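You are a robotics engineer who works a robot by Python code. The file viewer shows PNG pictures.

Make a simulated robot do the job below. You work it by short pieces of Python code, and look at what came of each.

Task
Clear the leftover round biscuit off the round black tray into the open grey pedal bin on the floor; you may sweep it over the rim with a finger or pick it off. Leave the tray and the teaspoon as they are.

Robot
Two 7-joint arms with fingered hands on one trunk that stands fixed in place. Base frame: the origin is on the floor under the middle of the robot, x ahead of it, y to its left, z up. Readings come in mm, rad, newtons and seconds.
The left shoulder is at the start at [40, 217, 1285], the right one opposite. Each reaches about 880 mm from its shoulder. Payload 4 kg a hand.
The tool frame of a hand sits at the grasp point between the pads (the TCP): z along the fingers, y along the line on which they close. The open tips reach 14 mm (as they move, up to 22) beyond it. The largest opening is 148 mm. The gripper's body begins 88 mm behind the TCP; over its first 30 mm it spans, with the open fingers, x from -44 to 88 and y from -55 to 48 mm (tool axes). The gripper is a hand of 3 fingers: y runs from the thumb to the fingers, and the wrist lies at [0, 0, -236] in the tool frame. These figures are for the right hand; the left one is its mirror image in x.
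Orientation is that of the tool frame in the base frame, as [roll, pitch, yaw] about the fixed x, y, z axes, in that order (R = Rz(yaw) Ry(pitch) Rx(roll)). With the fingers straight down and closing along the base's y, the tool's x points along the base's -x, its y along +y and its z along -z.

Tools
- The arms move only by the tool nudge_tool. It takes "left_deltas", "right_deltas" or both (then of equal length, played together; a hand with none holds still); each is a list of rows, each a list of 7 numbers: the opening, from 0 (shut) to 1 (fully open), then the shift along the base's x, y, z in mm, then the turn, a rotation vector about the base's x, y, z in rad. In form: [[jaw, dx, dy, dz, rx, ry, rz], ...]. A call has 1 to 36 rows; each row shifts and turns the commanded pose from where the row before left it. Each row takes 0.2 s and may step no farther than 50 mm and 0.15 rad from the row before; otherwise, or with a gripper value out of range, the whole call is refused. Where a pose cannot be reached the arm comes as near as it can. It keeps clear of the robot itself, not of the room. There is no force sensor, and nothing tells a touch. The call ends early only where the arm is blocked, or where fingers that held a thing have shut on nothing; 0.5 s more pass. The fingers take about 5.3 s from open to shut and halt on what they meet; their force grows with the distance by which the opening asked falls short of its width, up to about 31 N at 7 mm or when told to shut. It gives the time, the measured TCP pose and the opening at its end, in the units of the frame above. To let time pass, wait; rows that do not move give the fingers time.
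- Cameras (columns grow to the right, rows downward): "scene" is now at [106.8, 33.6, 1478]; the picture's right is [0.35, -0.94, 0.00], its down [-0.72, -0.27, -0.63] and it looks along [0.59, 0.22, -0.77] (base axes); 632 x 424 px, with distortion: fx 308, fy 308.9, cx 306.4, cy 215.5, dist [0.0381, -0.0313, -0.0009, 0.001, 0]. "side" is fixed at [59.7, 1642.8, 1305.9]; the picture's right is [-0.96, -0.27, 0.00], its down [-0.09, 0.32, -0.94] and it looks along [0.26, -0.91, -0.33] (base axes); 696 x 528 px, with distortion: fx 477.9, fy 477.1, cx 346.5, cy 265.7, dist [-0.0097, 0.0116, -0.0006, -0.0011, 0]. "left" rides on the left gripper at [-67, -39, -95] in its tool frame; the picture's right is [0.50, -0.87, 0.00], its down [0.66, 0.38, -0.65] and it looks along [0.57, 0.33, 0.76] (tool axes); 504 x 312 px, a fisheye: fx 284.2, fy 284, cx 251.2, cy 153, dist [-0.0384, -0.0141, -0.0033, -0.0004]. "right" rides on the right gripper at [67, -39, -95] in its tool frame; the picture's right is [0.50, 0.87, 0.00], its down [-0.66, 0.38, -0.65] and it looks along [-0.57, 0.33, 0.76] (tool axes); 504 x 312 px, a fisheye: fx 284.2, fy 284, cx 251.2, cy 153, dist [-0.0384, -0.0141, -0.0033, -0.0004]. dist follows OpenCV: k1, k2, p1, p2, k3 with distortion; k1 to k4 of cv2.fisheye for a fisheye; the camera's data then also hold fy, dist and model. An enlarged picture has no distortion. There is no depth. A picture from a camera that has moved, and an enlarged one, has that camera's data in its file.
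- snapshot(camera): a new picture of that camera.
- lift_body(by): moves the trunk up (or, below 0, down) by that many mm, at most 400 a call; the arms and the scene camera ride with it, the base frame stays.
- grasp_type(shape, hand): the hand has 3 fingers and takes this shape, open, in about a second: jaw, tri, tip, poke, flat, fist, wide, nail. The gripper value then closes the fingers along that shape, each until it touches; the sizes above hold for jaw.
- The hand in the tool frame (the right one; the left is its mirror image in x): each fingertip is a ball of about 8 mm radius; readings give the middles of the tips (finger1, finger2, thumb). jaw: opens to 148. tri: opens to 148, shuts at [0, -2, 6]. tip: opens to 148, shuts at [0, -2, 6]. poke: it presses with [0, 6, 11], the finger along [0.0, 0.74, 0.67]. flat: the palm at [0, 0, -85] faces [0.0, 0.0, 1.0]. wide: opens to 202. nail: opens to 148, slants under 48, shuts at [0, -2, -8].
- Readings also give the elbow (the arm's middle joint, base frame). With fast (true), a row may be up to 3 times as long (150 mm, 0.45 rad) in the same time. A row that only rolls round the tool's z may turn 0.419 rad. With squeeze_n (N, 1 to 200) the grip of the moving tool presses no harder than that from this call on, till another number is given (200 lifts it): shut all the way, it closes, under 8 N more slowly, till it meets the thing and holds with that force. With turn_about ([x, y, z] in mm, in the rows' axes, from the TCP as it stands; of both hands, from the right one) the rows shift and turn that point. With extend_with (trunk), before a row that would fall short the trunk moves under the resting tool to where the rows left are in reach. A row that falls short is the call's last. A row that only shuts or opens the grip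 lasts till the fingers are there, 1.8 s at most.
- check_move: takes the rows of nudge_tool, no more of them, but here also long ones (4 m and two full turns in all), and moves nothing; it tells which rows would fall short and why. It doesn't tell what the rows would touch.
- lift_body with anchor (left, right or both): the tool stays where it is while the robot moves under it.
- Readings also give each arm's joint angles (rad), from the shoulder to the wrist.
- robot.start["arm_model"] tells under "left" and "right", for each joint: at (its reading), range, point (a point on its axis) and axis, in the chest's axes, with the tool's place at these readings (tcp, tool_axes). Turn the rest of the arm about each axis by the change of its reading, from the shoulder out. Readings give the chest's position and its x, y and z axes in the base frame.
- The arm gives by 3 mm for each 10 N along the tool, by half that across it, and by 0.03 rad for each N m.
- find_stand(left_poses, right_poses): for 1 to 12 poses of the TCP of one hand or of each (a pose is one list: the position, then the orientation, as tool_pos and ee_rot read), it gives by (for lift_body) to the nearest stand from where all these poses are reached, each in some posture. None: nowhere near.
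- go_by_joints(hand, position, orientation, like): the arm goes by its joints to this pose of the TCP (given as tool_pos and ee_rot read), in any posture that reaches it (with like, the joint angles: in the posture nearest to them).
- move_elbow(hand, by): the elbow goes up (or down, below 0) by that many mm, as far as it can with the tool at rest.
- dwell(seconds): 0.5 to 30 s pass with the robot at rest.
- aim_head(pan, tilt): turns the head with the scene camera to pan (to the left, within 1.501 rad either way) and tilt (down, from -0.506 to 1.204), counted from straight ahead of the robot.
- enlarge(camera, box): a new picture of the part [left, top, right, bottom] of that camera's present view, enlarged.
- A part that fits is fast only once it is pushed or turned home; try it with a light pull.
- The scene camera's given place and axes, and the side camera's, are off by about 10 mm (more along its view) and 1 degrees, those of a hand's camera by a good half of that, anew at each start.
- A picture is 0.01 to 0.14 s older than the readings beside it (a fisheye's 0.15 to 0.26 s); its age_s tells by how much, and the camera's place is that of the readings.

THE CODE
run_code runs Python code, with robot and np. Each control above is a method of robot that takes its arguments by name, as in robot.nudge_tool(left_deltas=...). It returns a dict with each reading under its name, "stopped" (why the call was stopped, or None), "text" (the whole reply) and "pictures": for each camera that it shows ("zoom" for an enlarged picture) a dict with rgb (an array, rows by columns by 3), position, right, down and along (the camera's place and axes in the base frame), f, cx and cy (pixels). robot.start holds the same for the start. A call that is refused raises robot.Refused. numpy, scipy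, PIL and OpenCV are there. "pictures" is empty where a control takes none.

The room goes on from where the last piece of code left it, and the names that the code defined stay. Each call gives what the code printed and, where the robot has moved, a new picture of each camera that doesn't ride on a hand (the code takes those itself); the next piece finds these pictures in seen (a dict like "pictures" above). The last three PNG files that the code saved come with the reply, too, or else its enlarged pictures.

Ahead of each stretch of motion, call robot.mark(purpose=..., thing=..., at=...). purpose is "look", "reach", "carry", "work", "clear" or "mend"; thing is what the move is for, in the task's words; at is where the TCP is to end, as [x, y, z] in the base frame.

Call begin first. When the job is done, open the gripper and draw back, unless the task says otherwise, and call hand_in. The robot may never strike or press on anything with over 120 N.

Request:
begin()

```text
The code runs in /workdir/runs/start0.
t: 0.0
left_tool_pos: [165.5, 589.2, 1273.6]
left_ee_rot: [-3.141, -0.001, 3.141]
left_grip_width: 147.9
left_shape: jaw
left_fingertips: [[-70.7, 40.9, 5.7], [71.1, 41.7, 6.2], [-0.5, -81.6, 6.3]]
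left_joint angles: [2.056, 0.361, 1.079, 1.813, 0.309, 2.15, 1.635]
left_elbow: [324.1, 368.8, 1450.3]
right_tool_pos: [446.9, 75.0, 1290.0]
right_ee_rot: [-3.141, -0.002, -3.141]
right_grip_width: 147.6
right_shape: jaw
right_fingertips: [[70.9, 41.3, 6.2], [-71.3, 41.3, 5.9], [0.3, -81.5, 6.4]]
right_joint angles: [2.009, -0.007, -1.391, 1.299, -2.042, 2.327, 2.112]
right_elbow: [365.1, -184.9, 1446.6]
trunk travel left (down, up): [-454.0, 52.0]
chest position: [4.5, 3.1, 1284.0]
chest axes: [[1.0, 0.0, -0.0041], [0.0, 1.0, -0.002], [0.0041, 0.002, 1.0]]
head pan, tilt: [0.361, 0.878]
at 0 s; pictures: scene, side
```

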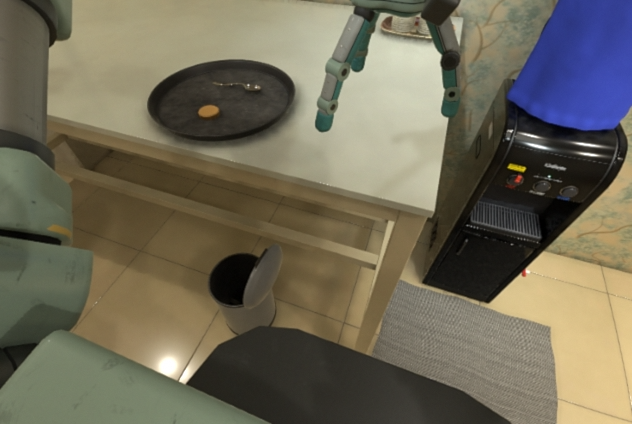

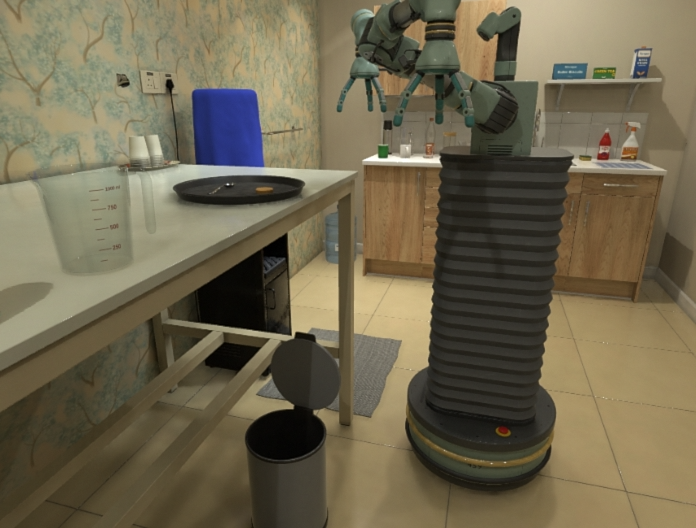

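```python
print(robot.start.keys())
for k,v in robot.start['pictures'].items():
    print(k,{a:b for a,b in v.items() if a!='rgb'})
print(robot.start['arm_model'])
z1=robot.enlarge(camera='scene',box=[135,40,315,160])
z2=robot.enlarge(camera='side',box=[160,140,320,240])
z3=robot.enlarge(camera='scene',box=[175,225,325,345])
for z in (z1,z2,z3):
    print({a:(b if a!='rgb' else b.shape) for a,b in z['pictures']['zoom'].items()})
    print(z['text'])
```

```text
dict_keys(['stopped', 'text', 't', 'left_tool_pos', 'left_ee_rot', 'left_grip_width', 'left_shape', 'left_fingertips', 'left_joint angles', 'left_elbow', 'right_tool_pos', 'right_ee_rot', 'right_grip_width', 'right_shape', 'right_fingertips', 'right_joint angles', 'right_elbow', 'trunk travel left (down, up)', 'chest position', 'chest axes', 'head pan, tilt', 'pictures', 'arm_model'])
scene {'position': array([ 106.8,   33.6, 1478. ]), 'right': array([ 3.543e-01, -9.351e-01,  5.000e-04]), 'down': array([-0.7225, -0.274 , -0.6347]), 'along': array([ 0.5937,  0.2245, -0.7727]), 'f': 308.0, 'cx': 306.4, 'cy': 215.5, 'fy': 308.9, 'dist': array([ 0.0381, -0.0313, -0.0009,  0.001 ,  0.    ]), 'model': 'radial', 'age_s': 0.022}
right {'position': array([ 377. ,   36.3, 1385.5]), 'right': array([-4.988e-01,  8.668e-01,  8.000e-04]), 'down': array([0.6574, 0.3777, 0.652 ]), 'along': array([ 0.5649,  0.3257, -0.7581]), 'f': 284.2, 'cx': 251.2, 'cy': 153.0, 'fy': 284.0, 'dist': array([-0.0384, -0.0141, -0.0033, -0.0004]), 'model': 'fisheye', 'age_s': 0.168}
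left {'position': array([ 231.4,  550.7, 1368.3]), 'right': array([-0.501 , -0.8654,  0.0015]), 'down': array([-0.6541,  0.3798,  0.6541]), 'along': array([-0.5668,  0.3267, -0.7564]), 'f': 284.2, 'cx': 251.2, 'cy': 153.0, 'fy': 284.0, 'dist': array([-0.0384, -0.0141, -0.0033, -0.0004]), 'model': 'fisheye', 'age_s': 0.249}
side {'position': array([  59.7, 1642.8, 1305.9]), 'right': array([-0.9623, -0.2721,  0.    ]), 'down': array([-0.09  ,  0.3181, -0.9438]), 'along': array([ 0.2568, -0.9082, -0.3306]), 'f': 477.9, 'cx': 346.5, 'cy': 265.7, 'fy': 477.1, 'dist': array([-0.0097,  0.0116, -0.0006, -0.0011,  0.    ]), 'model': 'radial', 'age_s': 0.035}
{'left': {'at': [2.05617, 0.36216, 1.07896, 1.81322, 0.30892, 2.15094, 1.63468], 'range': [[-1.15192, 2.96706], [-0.40143, 2.56563], [-2.56563, 2.56563], [0.03491, 2.51327], [-2.86234, 2.86234], [-2.86234, 2.86234], [-3.00197, 3.00197]], 'point': [[34.8, 143.8, 1.3], [34.8, 213.9, 1.4], [125.2, 252.6, 49.7], [321.2, 367.7, 170.4], [281.2, 447.5, 199.3], [152.5, 582.6, 229.2], [152.9, 582.7, 174.2]], 'axis': [[0.0, -1.0, -0.002], [-0.4702, -0.0018, 0.8826], [-0.8253, -0.3534, -0.4404], [-0.2668, -0.4434, 0.8557], [0.6812, -0.7148, -0.1581], [-0.0588, -0.8657, 0.4972], [-0.0072, -0.003, 1.0]], 'slides': [False, False, False, False, False, False, False], 'tcp': [154.2, 583.3, -6.5], 'tool_axes': [[-1.0, 0.0, -0.0072], [0.0, 1.0, 0.003], [0.0072, 0.003, -1.0]]}, 'right': {'at': [2.0087, -0.00768, -1.39173, 1.298, -2.04151, 2.32635, 2.11167], 'range': [[-1.15192, 2.96706], [-0.40143, 2.56563], [-2.56563, 2.56563], [0.03491, 2.51327], [-2.86234, 2.86234], [-2.86234, 2.86234], [-3.00197, 3.00197]], 'point': [[34.8, -149.0, 0.7], [34.8, -219.2, 0.5], [133.8, -218.4, 47.4], [362.4, -187.1, 161.6], [403.8, -110.5, 196.6], [434.7, 68.7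, 247.4], [435.0, 69.0, 192.4]], 'axis': [[0.0, -1.0, -0.002], [0.4278, 0.0019, -0.9039], [0.9039, 0.0068, 0.4278], [-0.4197, -0.1799, 0.8897], [0.1636, 0.9491, 0.2691], [-0.4423, 0.7449, -0.4995], [0.0059, 0.0044, -1.0]], 'slides': [False, False, False, False, False, False, False], 'tcp': [436.1, 69.8, 11.7], 'tool_axes': [[-1.0, 0.0009, -0.0059], [0.0008, 1.0, 0.0044], [0.0059, 0.0044, -1.0]]}}
{'position': array([ 106.8,   33.6, 1478. ]), 'right': array([ 3.543e-01, -9.351e-01,  5.000e-04]), 'down': array([-0.7225, -0.274 , -0.6347]), 'along': array([ 0.5937,  0.2245, -0.7727]), 'f': 1089.7, 'cx': 601.6, 'cy': 613.9, 'age_s': 0.022, 'rgb': (421, 632, 3)}
3.54 times; it has an f, cx and cy of its own
{'position': array([  59.7, 1642.8, 1305.9]), 'right': array([-0.9623, -0.2721,  0.    ]), 'down': array([-0.09  ,  0.3181, -0.9438]), 'along': array([ 0.2568, -0.9082, -0.3306]), 'f': 2079.1, 'cx': 811.2, 'cy': 591.4, 'age_s': 0.035, 'rgb': (524, 696, 3)}
4.35 times; it has an f, cx and cy of its own
{'position': array([ 106.8,   33.6, 1478. ]), 'right': array([ 3.543e-01, -9.351e-01,  5.000e-04]), 'down': array([-0.7225, -0.274 , -0.6347]), 'along': array([ 0.5937,  0.2245, -0.7727]), 'f': 1090.0, 'cx': 514.5, 'cy': -33.7, 'age_s': 0.022, 'rgb': (421, 632, 3)}
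3.54 times; it has an f, cx and cy of its own
at 0 s; pictures: 002_zoom.png, 003_zoom.png, 004_zoom.png
```

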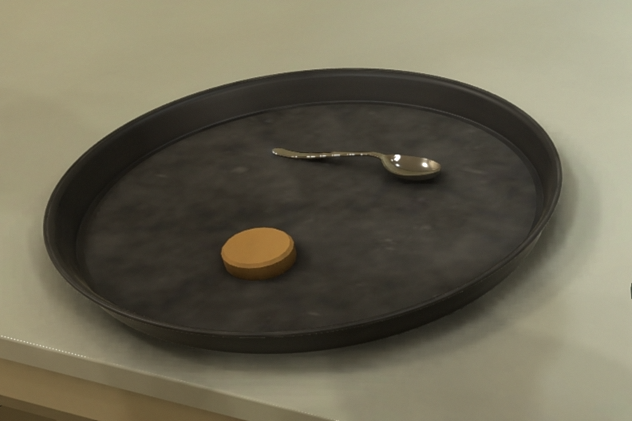

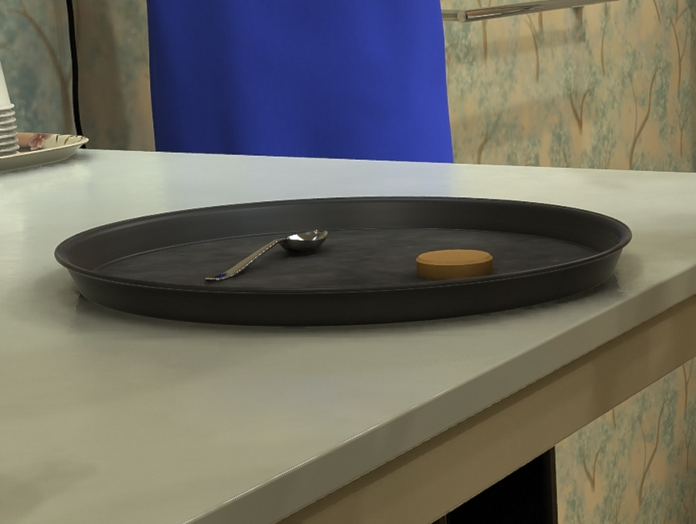

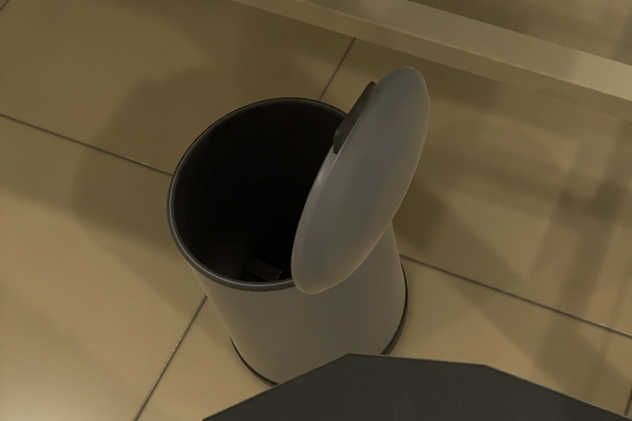

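```python
import cv2
from PIL import Image
def ray(p,u,v):
    if 'dist' in p and p.get('model')=='fisheye':
        K=np.array([[p['f'],0,p['cx']],[0,p['fy'],p['cy']],[0,0,1]])
        x,y=cv2.fisheye.undistortPoints(np.array([[[u,v]]],float),K,np.array(p['dist']))[0,0]
    elif 'dist' in p:
        K=np.array([[p['f'],0,p['cx']],[0,p['fy'],p['cy']],[0,0,1]])
        x,y=cv2.undistortPoints(np.array([[[u,v]]],float),K,np.array(p['dist']))[0,0]
    else:
        x=(u-p['cx'])/p['f'];y=(v-p['cy'])/p['f']
    d=p['right']*x+p['down']*y+p['along']
    return np.array(p['position'],float),d/np.linalg.norm(d)
def tri(*rs):
    A=np.zeros((3,3));b=np.zeros(3)
    for o,d in rs:
        M=np.eye(3)-np.outer(d,d);A+=M;b+=M@o
    X=np.linalg.solve(A,b)
    return X,[np.linalg.norm(np.cross(X-o,d)) for o,d in rs]
def onz(r,z):
    o,d=r;return o+d*(z-o[2])/d[2]
def proj(p,X):
    X=np.atleast_2d(np.array(X,float))-p['position']
    c=np.stack([X@p['right'],X@p['down'],X@p['along']],1)
    if 'dist' in p:
        K=np.array([[p['f'],0,p['cx']],[0,p['fy'],p['cy']],[0,0,1]])
        if p['model']=='fisheye':
            return cv2.fisheye.projectPoints(c[None],np.zeros(3),np.zeros(3),K,np.array(p['dist']))[0][0]
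        return cv2.projectPoints(c,np.zeros(3),np.zeros(3),K,np.array(p['dist']))[0][:,0]
    return np.stack([c[:,0]/c[:,2]*p['f']+p['cx'],c[:,1]/c[:,2]*p['f']+p['cy']],1)
Z=lambda z:z['pictures']['zoom']
print(tri(ray(Z(z1),257,246),ray(Z(z2),454,257)))
z4=robot.enlarge(camera='side',box=[200,320,400,528])
z5=robot.enlarge(camera='scene',box=[160,78,260,146])
z6=robot.enlarge(camera='side',box=[210,150,320,230])
for z in (z4,z5,z6):
    print({a:(b if a!='rgb' else b.shape) for a,b in z['pictures']['zoom'].items()})
```

```text
(array([ 622.32995152,  469.82746896, 1078.06752472]), [np.float64(2.4472065384136297), np.float64(2.44720653841371)])
{'position': array([  59.7, 1642.8, 1305.9]), 'right': array([-0.9623, -0.2721,  0.    ]), 'down': array([-0.09  ,  0.3181, -0.9438]), 'along': array([ 0.2568, -0.9082, -0.3306]), 'f': 1196.4, 'cx': 464.0, 'cy': -136.3, 'age_s': 0.035, 'rgb': (524, 696, 3)}
{'position': array([ 106.8,   33.6, 1478. ]), 'right': array([ 3.543e-01, -9.351e-01,  5.000e-04]), 'down': array([-0.7225, -0.274 , -0.6347]), 'along': array([ 0.5937,  0.2245, -0.7727]), 'f': 1928.5, 'cx': 915.7, 'cy': 851.6, 'age_s': 0.022, 'rgb': (421, 632, 3)}
{'position': array([  59.7, 1642.8, 1305.9]), 'right': array([-0.9623, -0.2721,  0.    ]), 'down': array([-0.09  ,  0.3181, -0.9438]), 'along': array([ 0.2568, -0.9082, -0.3306]), 'f': 3023.9, 'cx': 863.6, 'cy': 741.2, 'age_s': 0.035, 'rgb': (524, 696, 3)}
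at 0 s; pictures: 005_zoom.png, 006_zoom.png, 007_zoom.png
```

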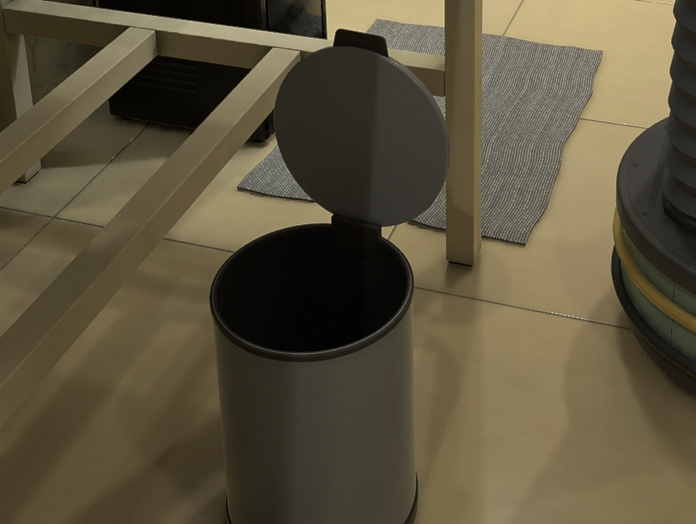

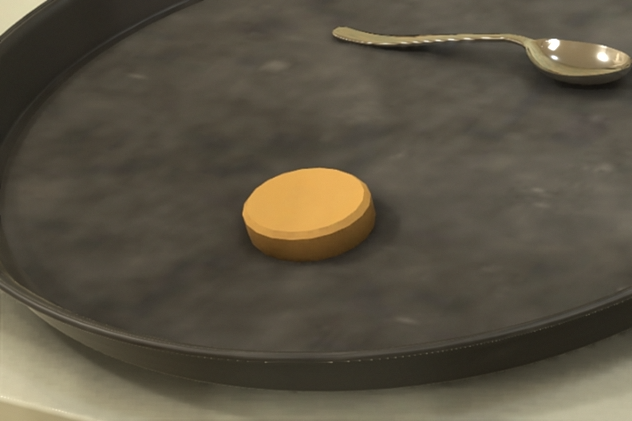

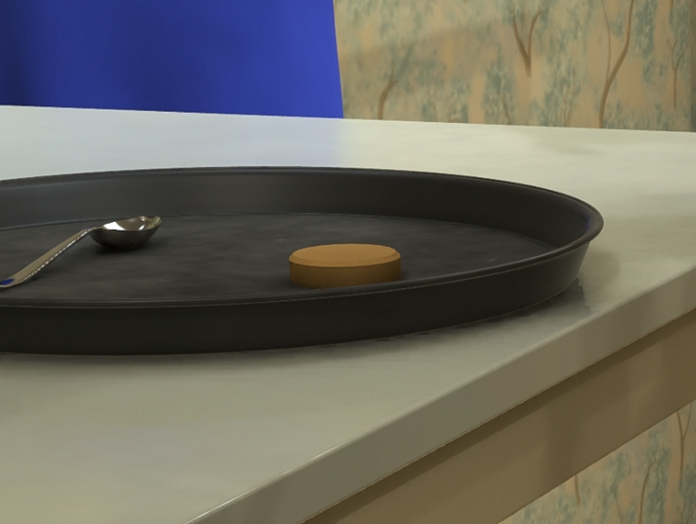

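```python
from scipy.optimize import least_squares
def fitcirc(obs,x0):
    def res(x):
        r=[]
        for p,pts in obs:
            for u,v in pts:
                X=onz(ray(p,u,v),x[2]); r.append(np.hypot(*(X[:2]-x[:2]))-x[3])
        return r
    s=least_squares(res,x0);return s.x,np.round(s.fun,1)
print('bin',fitcirc([(Z(z3),[(167,205),(185,152),(230,112),(285,97),(330,105),(180,248),(215,280),(260,291)]),(Z(z4),[(210,298),(225,261),(265,234),(310,224),(395,248),(414,282),(400,322),(360,350),(300,361),(250,351),(222,330)])],[500,500,280,100]))
print('tray',fitcirc([(Z(z1),[(43,228),(80,157),(170,103),(345,68),(470,87),(540,128),(563,180),(530,245),(440,302),(270,338),(150,324),(75,285)]),(Z(z2),[(55,254),(120,222),(250,203),(400,196),(540,203),(610,218),(631,236),(580,264),(450,286),(300,292),(150,284),(85,272)])],[650,450,1090,170]))
print('biscuit',tri(ray(Z(z5),306,200),ray(Z(z6),345,253)))
print('spoon bowl',tri(ray(Z(z1),411,165),ray(Z(z2),305,238)),'handle',tri(ray(Z(z1),272,151),ray(Z(z2),210,279)))
print('lid top',tri(ray(Z(z3),354,114),ray(Z(z4),361,33)))
S=robot.start['pictures']
print('table corner',tri(ray(S['scene'],433,211),ray(S['side'],357,171)))
print('leg foot', onz(ray(Z(z4),460,265),0))
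for z in (1055,1060,1065):
    print(z,[np.round(onz(ray(S['scene'],*uv),z)) for uv in [(433,211),(48,116),(330,186)]],[np.round(onz(ray(S['side'],*uv),z)) for uv in [(357,171),(0,354)]])
for k in ('left','right'):
    Image.fromarray(S[k]['rgb']).save(k+'0.png')
```

```text
bin (array([577.9605818 , 512.43091067, 319.35094268, 126.36725142]), array([-1.3,  0.6,  2.7,  3.4,  2.4, -4.5, -4.6, -3.4, -4.5, -1.5,  0.7,
        0.5, -0.2,  2.6,  5.2,  5.2,  1.9, -1.1, -4. ]))
tray (array([ 693.21318413,  471.43744246, 1084.77086743,  174.02762369]), array([-0.3,  0.2,  0.7,  5.9,  4.3,  3.1,  1.3, -2.7, -4.8, -3.8, -3.5,
       -3.2, -2.1, -2.3, -2.9, -0.4,  1.7,  2. ,  3.8,  5.6,  6.8, -0.2,
       -4.8, -4.2]))
biscuit (array([ 622.00256132,  469.37519232, 1078.69749962]), [np.float64(2.3363568049313295), np.float64(2.3363568049315866)])
spoon bowl (array([ 750.75946426,  423.16310934, 1077.10146912]), [np.float64(3.3253553655700148), np.float64(3.325355365570102)]) handle (array([ 750.03739208,  539.45351792, 1069.13122515]), [np.float64(0.7711148049541114), np.float64(0.7711148049544823)])
lid top (array([558.37999997, 365.35636761, 600.49951403]), [np.float64(1.5325468933661301), np.float64(1.5325468933661286)])
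table corner (array([ 503.95974076,  -49.44091466, 1062.75129855]), [np.float64(7.234968784014892), np.float64(7.2349687840150505)])
leg foot [523.46225508  27.32045088   0.        ]
1055 [array([ 522.,  -51., 1055.]), array([ 499.,  841., 1055.]), array([ 517.,  140., 1055.])] [array([ 504.,  -69., 1055.]), array([ 525., 1319., 1055.])]
1060 [array([ 517.,  -50., 1060.]), array([ 494.,  831., 1060.]), array([ 512.,  139., 1060.])] [array([ 495.,  -35., 1060.]), array([ 516., 1326., 1060.])]
1065 [array([ 512.,  -49., 1065.]), array([ 489.,  822., 1065.]), array([ 507.,  137., 1065.])] [array([ 4.860e+02, -1.000e+00,  1.065e+03]), array([ 506., 1332., 1065.])]
at 0 s; pictures: left0.png, right0.png
```

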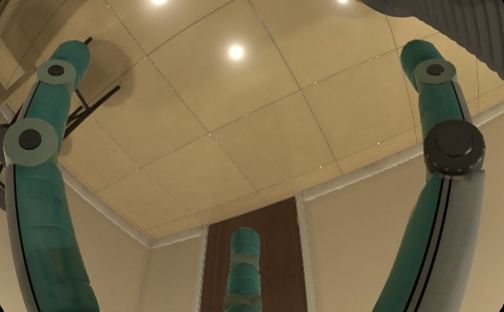

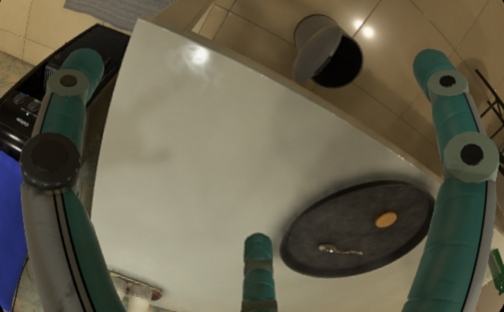

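```python
z7=robot.enlarge(camera='right',box=[270,5,390,95])
z8=robot.enlarge(camera='right',box=[270,170,445,285])
z9=robot.enlarge(camera='side',box=[0,160,400,528])
for z in (z7,z8,z9):
    print({a:(b if a!='rgb' else b.shape) for a,b in z['pictures']['zoom'].items()})
```

```text
{'position': array([ 377. ,   36.3, 1385.5]), 'right': array([-4.988e-01,  8.668e-01,  8.000e-04]), 'down': array([0.6574, 0.3777, 0.652 ]), 'along': array([ 0.5649,  0.3257, -0.7581]), 'f': 920.4, 'cx': -62.3, 'cy': 649.4, 'age_s': 0.168, 'rgb': (504, 504, 3)}
{'position': array([ 377. ,   36.3, 1385.5]), 'right': array([-4.988e-01,  8.668e-01,  8.000e-04]), 'down': array([0.6574, 0.3777, 0.652 ]), 'along': array([ 0.5649,  0.3257, -0.7581]), 'f': 567.6, 'cx': -38.0, 'cy': 50.2, 'age_s': 0.168, 'rgb': (504, 504, 3)}
{'position': array([  59.7, 1642.8, 1305.9]), 'right': array([-0.9623, -0.2721,  0.    ]), 'down': array([-0.09  ,  0.3181, -0.9438]), 'along': array([ 0.2568, -0.9082, -0.3306]), 'f': 677.3, 'cx': 503.7, 'cy': 150.0, 'age_s': 0.035, 'rgb': (524, 696, 3)}
at 0 s; pictures: 008_zoom.png, 009_zoom.png, 010_zoom.png
```

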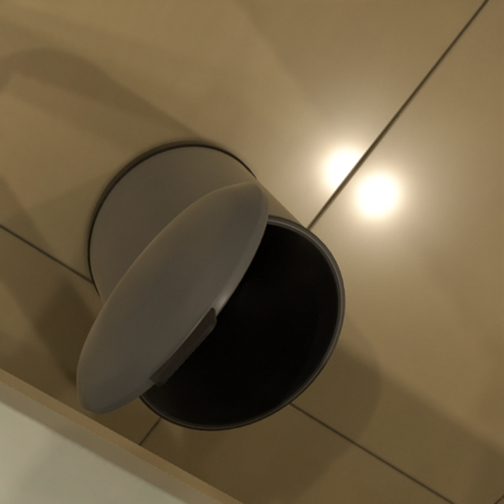

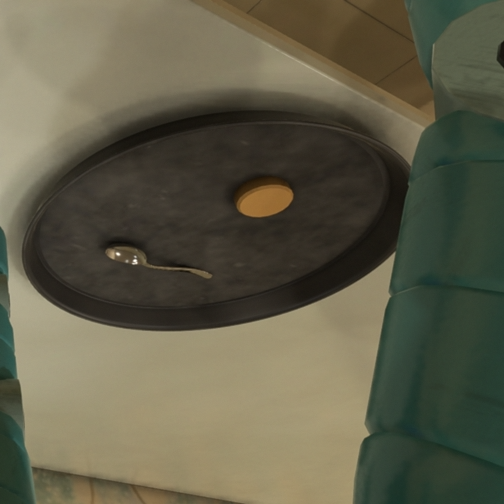

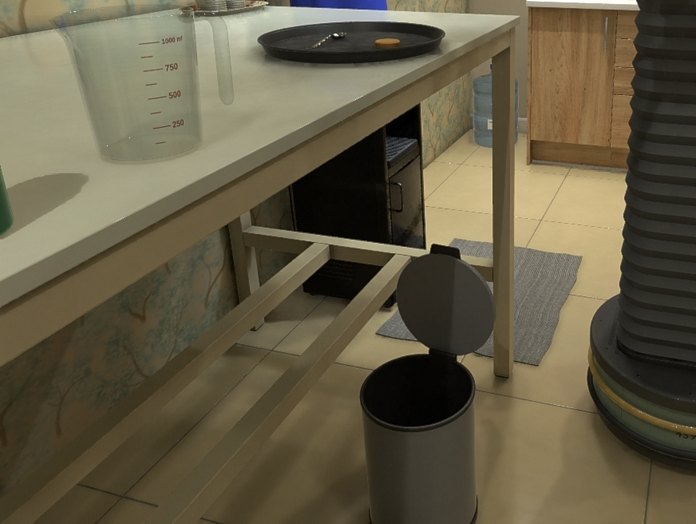

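```python
from scipy.spatial.transform import Rotation as Rot
def tips(st,h):
    R=Rot.from_euler('xyz',st[h+'_ee_rot']).as_matrix()
    return np.array(st[h+'_tool_pos'])+np.array(st[h+'_fingertips'])@R.T
za=robot.enlarge(camera='scene',box=[300,20,480,140])
zb=robot.enlarge(camera='side',box=[325,50,490,150])
zc=robot.enlarge(camera='right',box=[90,0,200,70])
def draw(p,X,name,sc=1):
    im=np.ascontiguousarray(p['rgb']).copy()
    if sc!=1: im=cv2.resize(im,None,fx=sc,fy=sc,interpolation=cv2.INTER_CUBIC)
    if X is not None:
        for u,v in proj(p,X):
            if abs(u)<5000 and abs(v)<5000: cv2.circle(im,(int(round((u+.5)*sc-.5)),int(round((v+.5)*sc-.5))),2,(255,0,0),-1)
    Image.fromarray(im).save(name)
T=np.vstack([tips(robot.start,'left'),tips(robot.start,'right')])
print(T);print(proj(Z(za),T));print(proj(Z(zb),T))
draw(Z(za),T,'a.png');draw(Z(zb),T,'b.png');draw(Z(zc),None,'c.png')
```

```text
[[ 236.21846552  630.05471032 1267.80506434]
 [  94.4185348   630.93845224 1267.44639054]
 [ 165.94538529  507.59600232 1267.34786476]
 [ 375.9632309   116.25428461 1283.91733685]
 [ 518.16352142  116.33873793 1283.93293639]
 [ 446.63560077   -6.50394968 1283.64891509]]
[[-1477.41779041   322.66236143]
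 [-2104.20300353   604.9436094 ]
 [-1494.9063121    544.80132101]
 [   82.66909119   371.78012841]
 [  203.675015     163.52208463]
 [  525.95210035   330.08941419]]
[[307.6739466  339.492125  ]
 [607.5476799  343.59618699]
 [478.31045511 333.17481757]
 [241.62989433 288.20910928]
 [ 55.82247464 287.41143237]
 [186.00707746 285.99445266]]
at 0 s; pictures: a.png, b.png, c.png
```

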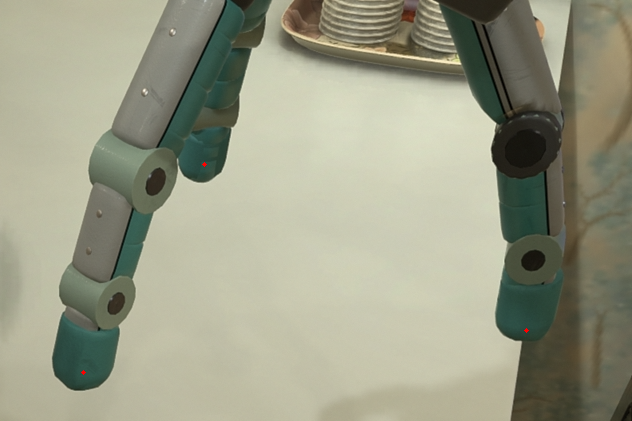

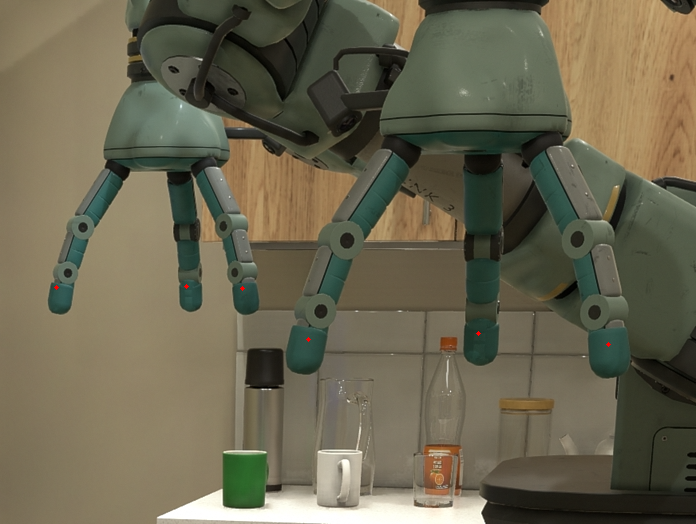

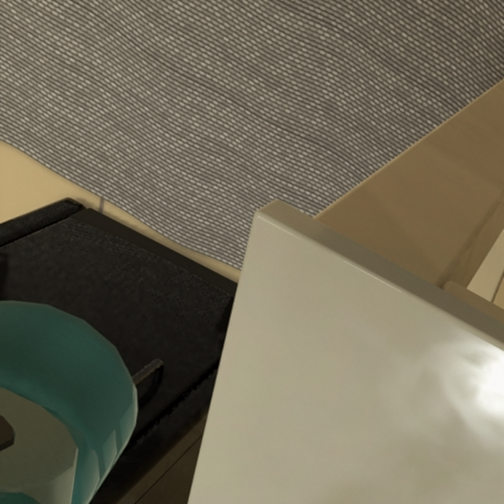

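```python
cams=['scene','side','right']
def adj(p,c):
    q=dict(p);R=Rot.from_rotvec(c[3:6]).as_matrix()
    q['position']=p['position']+c[:3]
    for k in('right','down','along'):q[k]=R@p[k]
    return q
pts={'bis':[(0,Z(z5),(306,200)),(1,Z(z6),(345,253)),(2,Z(z8),(265,201))],
'hend':[(0,Z(z1),(272,151)),(1,Z(z2),(210,279)),(2,Z(z8),(212,276))],
'corner':[(0,S['scene'],(433.5,211)),(1,Z(z9),(519,16)),(2,Z(zc),(257,210))],
'tab':[(0,Z(z3),(354,114)),(1,Z(z4),(361,33)),(2,Z(z7),(188,353))]}
known=[(0,Z(za),T[3],(82,367)),(0,Z(za),T[4],(201,162)),(0,Z(za),T[5],(526,318))]+[(1,Z(zb),T[i],uv) for i,uv in enumerate([(304,358),(609,361),(481,351),(247,304),(59,303),(190,302)])]
circ={'bin':([578,512,320,126],[(0,Z(z3),[(167,205),(185,152),(230,112),(285,97),(330,105),(180,248),(215,278),(260,288)]),(1,Z(z4),[(210,298),(225,261),(265,234),(310,224),(395,248),(414,282),(400,318),(360,345),(300,355),(250,346),(222,326)]),(2,Z(z7),[(280,217),(322,243),(345,300),(330,358),(290,403),(220,430),(175,423),(148,406)])]),
'binfoot':([578,512,12,128],[(0,Z(z3),[(408,295),(399,330),(385,353),(245,362),(270,383)]),(2,Z(z7),[(88,250),(105,195),(140,158),(190,143),(235,157)])]),
'tray':([693,471,1085,174],[(0,Z(z1),[(43,228),(80,157),(170,103),(345,68),(470,87),(540,128),(563,180),(530,245),(440,302),(270,338),(150,324),(75,285)]),(1,Z(z2),[(55,254),(120,222),(250,203),(400,196),(540,203),(610,218),(631,236),(580,264),(450,286),(300,292),(150,284),(85,272)]),(2,Z(z8),[(22,255),(45,298),(100,323),(165,331),(250,320),(330,295),(385,262)])])}
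pn=list(pts);cn=list(circ)
x0=np.concatenate([np.zeros(18)]+[tri(*[ray(p,*uv) for _,p,uv in pts[n]])[0] for n in pn]+[circ[n][0] for n in cn])
th=np.linspace(0,2*np.pi,721)
def res(x):
    C=x[:18].reshape(3,6);r=[]
    for i,s in enumerate([1,1,.6]): r+=list(C[i,:3]/(7*s))+list(C[i,3:]/(0.011*s))
    for j,n in enumerate(pn):
        X=x[18+3*j:21+3*j]
        for i,p,uv in pts[n]: r+=list((proj(adj(p,C[i]),X)[0]-uv)/p['f']/(0.002 if n!='tab' else .004))
    for i,p,X,uv in known: r+=list((proj(adj(p,C[i]),X)[0]-uv)/p['f']/(0.005 if i==0 else .0015))
    for j,n in enumerate(cn):
        c=x[18+3*len(pn)+4*j:][:4]
        P=np.stack([c[0]+c[3]*np.cos(th),c[1]+c[3]*np.sin(th),c[2]+0*th],1)
        for i,p,uvs in circ[n][1]:
            U=proj(adj(p,C[i]),P)
            for uv in uvs:
                k=np.argmin(((U[:-1]-uv)**2).sum(1));t=U[k+1]-U[k];t/=np.linalg.norm(t);d=uv-U[k]
                r.append((t[0]*d[1]-t[1]*d[0])/p['f']/0.003)
        if n=='binfoot':
            b=x[18+3*len(pn):][:4];r+=[(c[2]-10)/6,(c[0]-b[0])/1,(c[1]-b[1])/1]
    return np.array(r)
s=least_squares(res,x0,x_scale='jac');x=s.x;C=x[:18].reshape(3,6)
np.set_printoptions(suppress=True,precision=3)
print(C,np.sqrt((s.fun**2).mean()))
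sd=np.sqrt(np.diag(np.linalg.inv(s.jac.T@s.jac)))
for j,n in enumerate(pn):print(n,x[18+3*j:21+3*j],sd[18+3*j:21+3*j])
for j,n in enumerate(cn):print(n,x[18+3*len(pn)+4*j:][:4],sd[18+3*len(pn)+4*j:][:4])
sc=adj(S['scene'],C[0]);si=adj(S['side'],C[1])
zt=x[18+8]
print([np.round(onz(ray(sc,*uv),zt)) for uv in [(433,211),(48,116),(330,186)]],[np.round(onz(ray(si,*uv),zt)) for uv in [(0,354)]])
zd=robot.enlarge(camera='scene',box=[40,110,440,380])
ze=robot.enlarge(camera='side',box=[220,160,380,290])
```

```text
[[-6.614 -4.746  1.232  0.015 -0.     0.001]
 [-3.741 -5.154  1.502 -0.006  0.     0.005]
 [ 5.328 -0.135 -5.121 -0.009  0.002 -0.004]] 0.4059918449070585
bis [ 618.211  473.079 1086.455] [2.497 3.221 2.14 ]
hend [ 745.802  543.688 1077.524] [2.922 3.545 2.358]
corner [ 499.623  -47.362 1071.189] [2.696 2.007 3.057]
tab [551.997 373.116 615.742] [3.94  4.018 5.914]
bin [568.046 520.263 346.29  122.916] [4.068 3.874 4.359 1.052]
binfoot [568.127 520.246  10.707 122.67 ] [4.209 3.999 5.594 2.225]
tray [ 687.766  473.505 1094.724  174.579] [2.505 3.021 1.942 1.105]
[array([ 500.,  -46., 1071.]), array([ 488.,  837., 1071.]), array([ 497.,  138., 1071.])] [array([ 499., 1331., 1071.])]
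at 0 s; pictures: 014_zoom.png, 015_zoom.png
```

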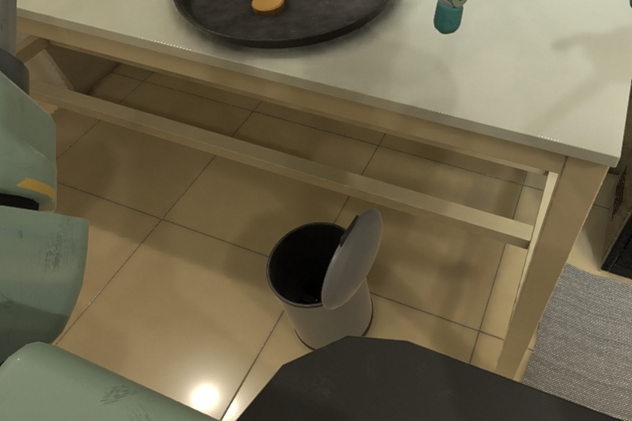

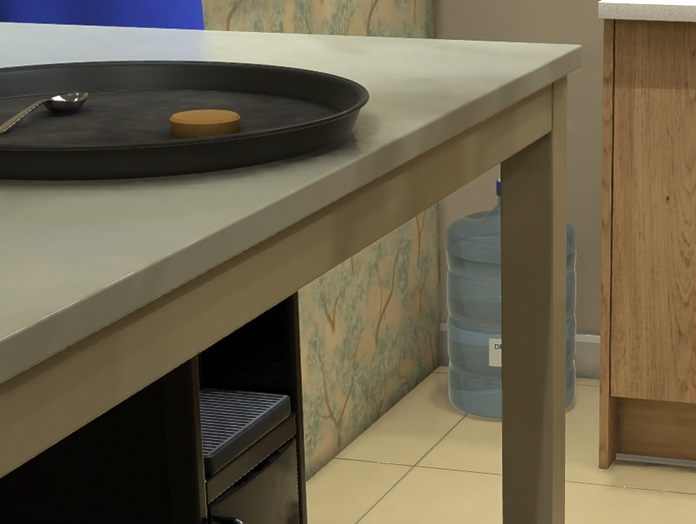

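```python
B=np.array([618.2,473.1,1086.5])
p0=np.array(robot.start['left_tool_pos'])
for yaw in (0,-0.5,-0.9,-1.4,0.5):
    d=np.array([B[0],B[1],1170])-p0
    r=robot.check_move(left_deltas=[[0.55,*d,0,0,yaw],[0.55,0,0,-80,0,0,0]])
    print(yaw,r['text'])
print(robot.find_stand(left_poses=[[618,473,1090,np.pi,0,np.pi]])['text'])
print(robot.find_stand(left_poses=[[560,525,400,np.pi,0,np.pi]])['text'])
# stretcher
zdq=adj(Z(zd),C[0]);z9q=adj(Z(z9),C[1])
for z in (300,350,400,450):
    print(z,[np.round(onz(ray(zdq,*uv),z)) for uv in [(530,240),(200,143)]],[np.round(onz(ray(z9q,*uv),z)) for uv in [(410,258),(190,495)]])
```

```text
0 left hand would fall short: row 2 (row 2: joint 7 at its end (1 is at the shoulder); short by 50.0 mm and 0.0 rad; another posture of the arm reaches the last pose; with extend_with the robot looks for a place from which the rows are in reach)
left fingertips at the last pose, as now bent (base frame): [[687.0, 512.0, 1085.0], [545.0, 512.0, 1085.0], [616.0, 389.0, 1085.0]]
-0.5 every row is in reach
left fingertips at the last pose, as now bent (base frame): [[698.0, 473.0, 1085.0], [573.0, 541.0, 1085.0], [577.0, 399.0, 1085.0]]
-0.9 every row is in reach
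left fingertips at the last pose, as now bent (base frame): [[692.0, 441.0, 1085.0], [604.0, 552.0, 1085.0], [552.0, 420.0, 1085.0]]
-1.4 every row is in reach
left fingertips at the last pose, as now bent (base frame): [[668.0, 408.0, 1085.0], [644.0, 548.0, 1085.0], [535.0, 457.0, 1085.0]]
0.5 left hand would fall short: row 1, 2 (row 1: joint 6, 7 at its end (1 is at the shoulder); short by 37.0 mm and 0.035 rad; another posture of the arm reaches the last pose; with extend_with the robot looks for a place from which the rows are in reach)
left fingertips at the last pose, as now bent (base frame): [[659.0, 541.0, 1085.0], [534.0, 473.0, 1085.0], [655.0, 399.0, 1085.0]]
by: None
by: None
300 [array([858.,   6., 300.]), array([ 842., 1110.,  300.])] [array([ 859., -100.,  300.]), array([878., 862., 300.])]
350 [array([826.,   7., 350.]), array([ 811., 1064.,  350.])] [array([819., -14., 350.]), array([837., 900., 350.])]
400 [array([794.,   8., 400.]), array([ 779., 1018.,  400.])] [array([779.,  72., 400.]), array([797., 939., 400.])]
450 [array([762.,   9., 450.]), array([748., 972., 450.])] [array([739., 159., 450.]), array([756., 977., 450.])]
at 0 s; pictures: scene, side
```

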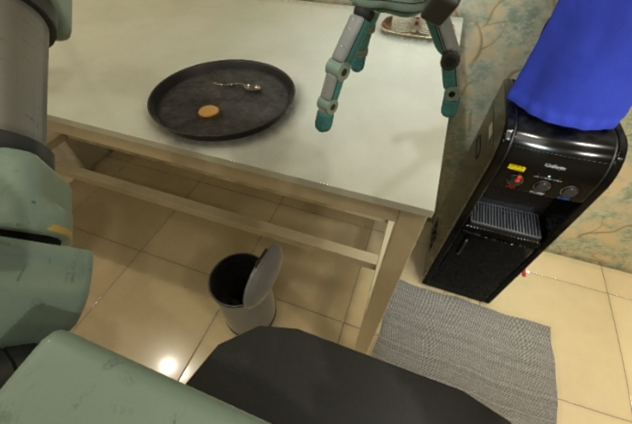

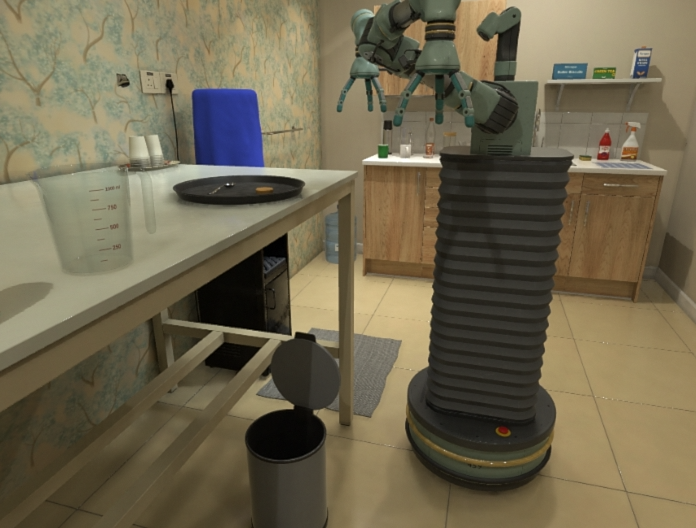

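```python
M=robot.start['arm_model']['left']
def fk(q,st=robot.start,M=M):
    R=np.eye(3);t=np.zeros(3);P=[]
    for i in range(7):
        p=np.array(M['point'][i]);a=np.array(M['axis'][i]);a=a/np.linalg.norm(a)
        P.append(R@p+t)
        Ri=Rot.from_rotvec(a*(q[i]-M['at'][i])).as_matrix()
        t=t+R@(p-Ri@p);R=R@Ri
    A=np.array(st['chest axes']).T;c=np.array(st['chest position'])
    return A@(R@np.array(M['tcp'])+t)+c,A@R@np.array(M['tool_axes']).T,np.array(P)@A.T+c
print(fk(robot.start['left_joint angles']))
P=np.array(M['point']);print(np.linalg.norm(P[3]-P[1]),np.linalg.norm(P[5]-P[3]))
for yaw in (-0.7,-1.0,-1.3):
  for tilt in (0.35,0.6):
    d=np.array([B[0],B[1],1170])-p0
    ax=np.array([0.5,-0.866,0])*tilt
    rows=[[0.55,*d,0,0,yaw],[0.55,0,0,-82,0,0,0],[0.55,0,0,60,0,0,0],[0.55,-230,45,0,*ax],[0.55,0,0,-130,0,0,0],[0.55,175,10,-150,0,0,0],[0.55,0,0,-80,0,0,0]]
    print(yaw,tilt,robot.check_move(left_deltas=rows)['text'])
print(robot.check_move(right_deltas=[[1,-100,-20,0,0,0,0]])['text'])
print(robot.check_move(right_deltas=[[1,-100,-80,0,0,0,0]])['text'])
```

```text
(array([ 158.903,  586.334, 1275.899]), array([[-1.   ,  0.001,  0.002],
       [ 0.001,  1.   ,  0.002],
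       [-0.002,  0.002, -1.   ]]), array([[  39.305,  146.903, 1284.87 ],
       [  39.306,  217.003, 1284.83 ],
       [ 129.952,  255.681, 1332.687],
       [ 326.585,  370.756, 1452.381],
       [ 286.81 ,  450.647, 1481.341],
       [ 158.406,  585.948, 1511.607],
       [ 158.526,  585.974, 1456.605]]))
366.38831859108166 279.4622335844327
-0.7 0.35 every row is in reach
left fingertips at the last pose, as now bent (base frame): [[640.0, 511.0, 805.0], [534.0, 604.0, 788.0], [514.0, 467.0, 757.0]]
-0.7 0.6 every row is in reach
left fingertips at the last pose, as now bent (base frame): [[635.0, 508.0, 819.0], [534.0, 604.0, 792.0], [523.0, 472.0, 740.0]]
-1.0 0.35 every row is in reach
left fingertips at the last pose, as now bent (base frame): [[633.0, 488.0, 798.0], [557.0, 608.0, 796.0], [498.0, 485.0, 755.0]]
-1.0 0.6 every row is in reach
left fingertips at the last pose, as now bent (base frame): [[630.0, 486.0, 809.0], [554.0, 606.0, 805.0], [507.0, 491.0, 737.0]]
-1.3 0.35 every row is in reach
left fingertips at the last pose, as now bent (base frame): [[620.0, 469.0, 791.0], [580.0, 605.0, 803.0], [488.0, 508.0, 756.0]]
-1.3 0.6 every row is in reach
left fingertips at the last pose, as now bent (base frame): [[619.0, 468.0, 796.0], [576.0, 602.0, 816.0], [497.0, 513.0, 739.0]]
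every row is in reach
right fingertips at the last pose, as now bent (base frame): [[274.0, 95.0, 1286.0], [416.0, 95.0, 1286.0], [345.0, -28.0, 1286.0]]
every row is in reach
right fingertips at the last pose, as now bent (base frame): [[274.0, 35.0, 1286.0], [416.0, 35.0, 1286.0], [345.0, -88.0, 1286.0]]
at 0 s; pictures: scene, side
```

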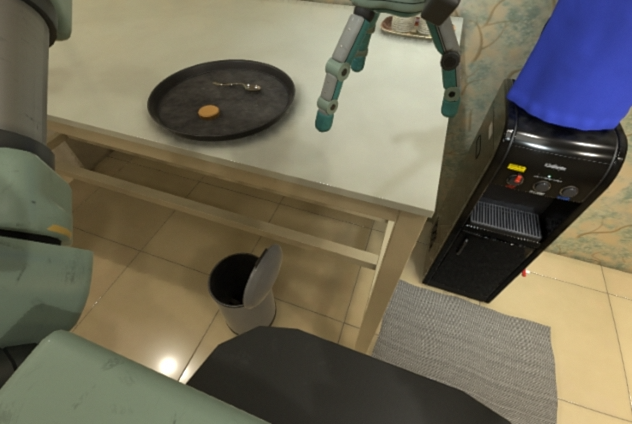

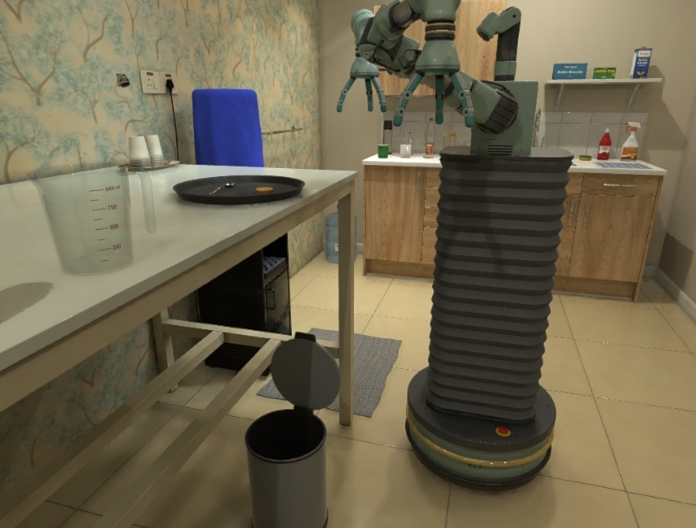

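```python
def ease(n):
    t=np.linspace(0,1,n+1);return t*t*(3-2*t)
def Rof(st,h='left'):return Rot.from_euler('xyz',st[h+'_ee_rot'])
def line(d,rv,j0,j1,n):
    s=ease(n);return [[float(j0+(j1-j0)*(i+1)/n),*map(float,np.array(d)*(s[i+1]-s[i])),*map(float,np.array(rv)*(s[i+1]-s[i]))] for i in range(n)]
H=np.array([618,473,1150.])
robot.mark(purpose='reach',thing='round biscuit',at=[618,473,1093])
r=robot.nudge_tool(left_deltas=line(H-p0,[0,0,-1.0],1,0.5,16))
print(r['text'])
L1=robot.snapshot(camera='left')['pictures']['left']
draw(L1,np.vstack([B,tips(r,'left')]),'a.png',2)
print(tips(r,'left'),proj(L1,B))
```

```text
t: 4.0
left_tool_pos: [620.3, 473.3, 1149.1]
left_ee_rot: [-3.138, 0.0, 2.145]
left_grip_width: 74.0
left_shape: jaw
left_fingertips: [[-38.8, 22.1, 6.1], [38.1, 22.1, 6.1], [0.4, -45.1, 5.4]]
left_joint angles: [1.655, 0.194, 1.185, 0.55, 1.0, 2.313, 2.143]
left_elbow: [389.0, 311.9, 1325.3]
right_tool_pos: [447.1, 74.7, 1289.9]
right_ee_rot: [-3.141, -0.004, 3.14]
right_grip_width: 147.6
right_shape: jaw
right_fingertips: [[70.9, 41.3, 6.2], [-71.3, 41.3, 5.9], [0.3, -81.5, 6.4]]
right_joint angles: [2.011, -0.009, -1.391, 1.3, -2.04, 2.328, 2.114]
right_elbow: [369.8, -182.9, 1446.3]
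left joints allow a turn about the tool's z of: [5.585, -0.873]
trunk travel left (down, up): [-454.0, 52.0]
chest position: [6.5, 1.7, 1283.1]
chest axes: [[1.0, 0.0, -0.0053], [0.0, 1.0, -0.0016], [0.0053, 0.0016, 1.0]]
head pan, tilt: [0.361, 0.878]
[[ 659.912  452.715 1142.921]
 [ 618.143  517.282 1142.921]
 [ 582.2    449.129 1143.862]] [[251.663  80.756]]
at 4 s; pictures: scene, side, a.png
```

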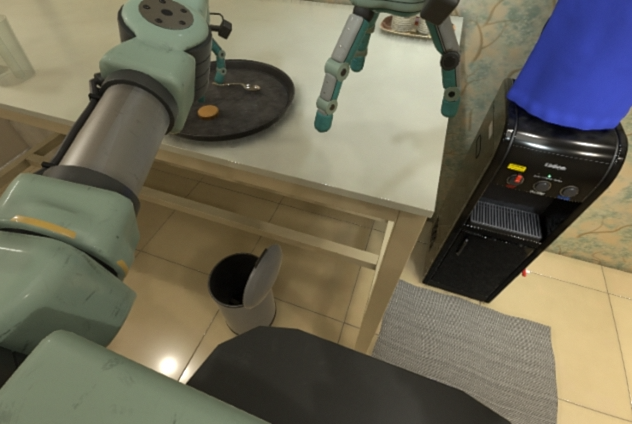

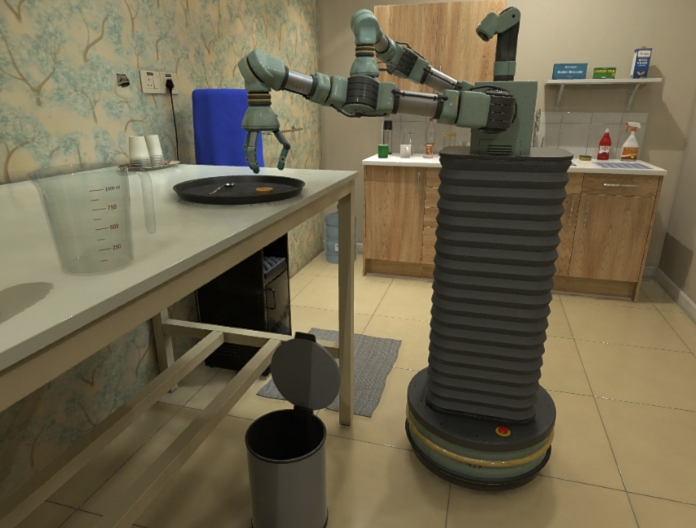

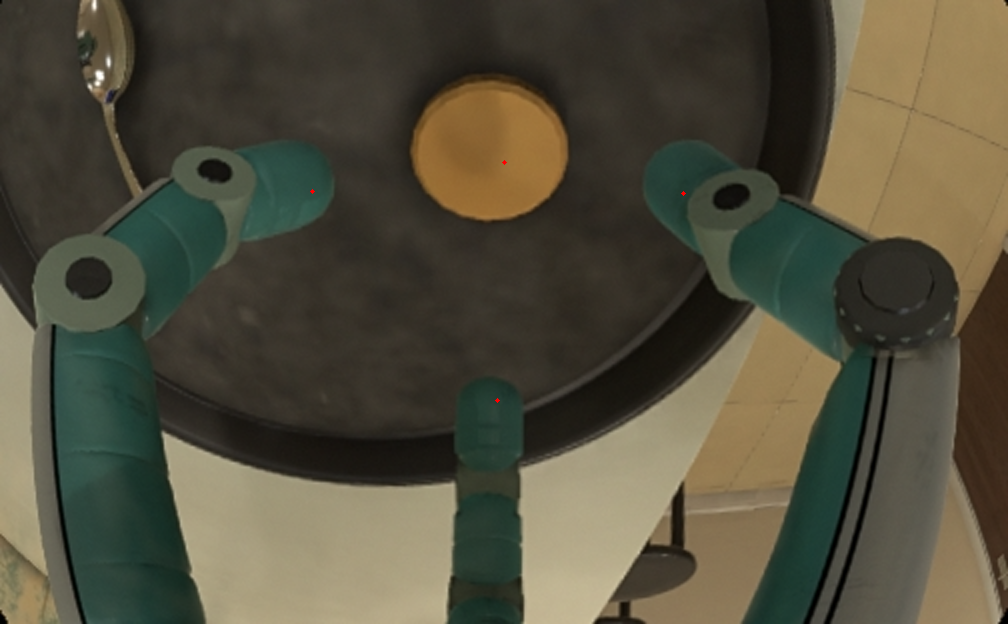

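```python
T1=tips(r,'left')
y1=adj(Z(robot.enlarge(camera='side',box=[215,130,320,210])),C[1])
y2=adj(Z(robot.enlarge(camera='right',box=[360,185,440,265])),C[2])
y3=Z(robot.enlarge(camera='left',box=[190,20,300,130]))
draw(y1,np.vstack([T1,B]),'a.png',2);draw(y2,np.vstack([T1,B]),'b.png',2);draw(y3,B,'c.png',2)
print(proj(y1,np.vstack([T1,B]))*2,proj(y2,np.vstack([T1,B]))*2,y1['f'],y2['f'])
```

```text
[[501.911 471.2  ]
 [546.038 519.444]
 [856.975 478.636]
 [659.062 770.544]] [[159.274 676.17 ]
 [517.128 668.31 ]
 [447.782 506.398]
 [271.9   389.244]] 3121.9 1064.6
at 4 s; pictures: a.png, b.png, c.png
```

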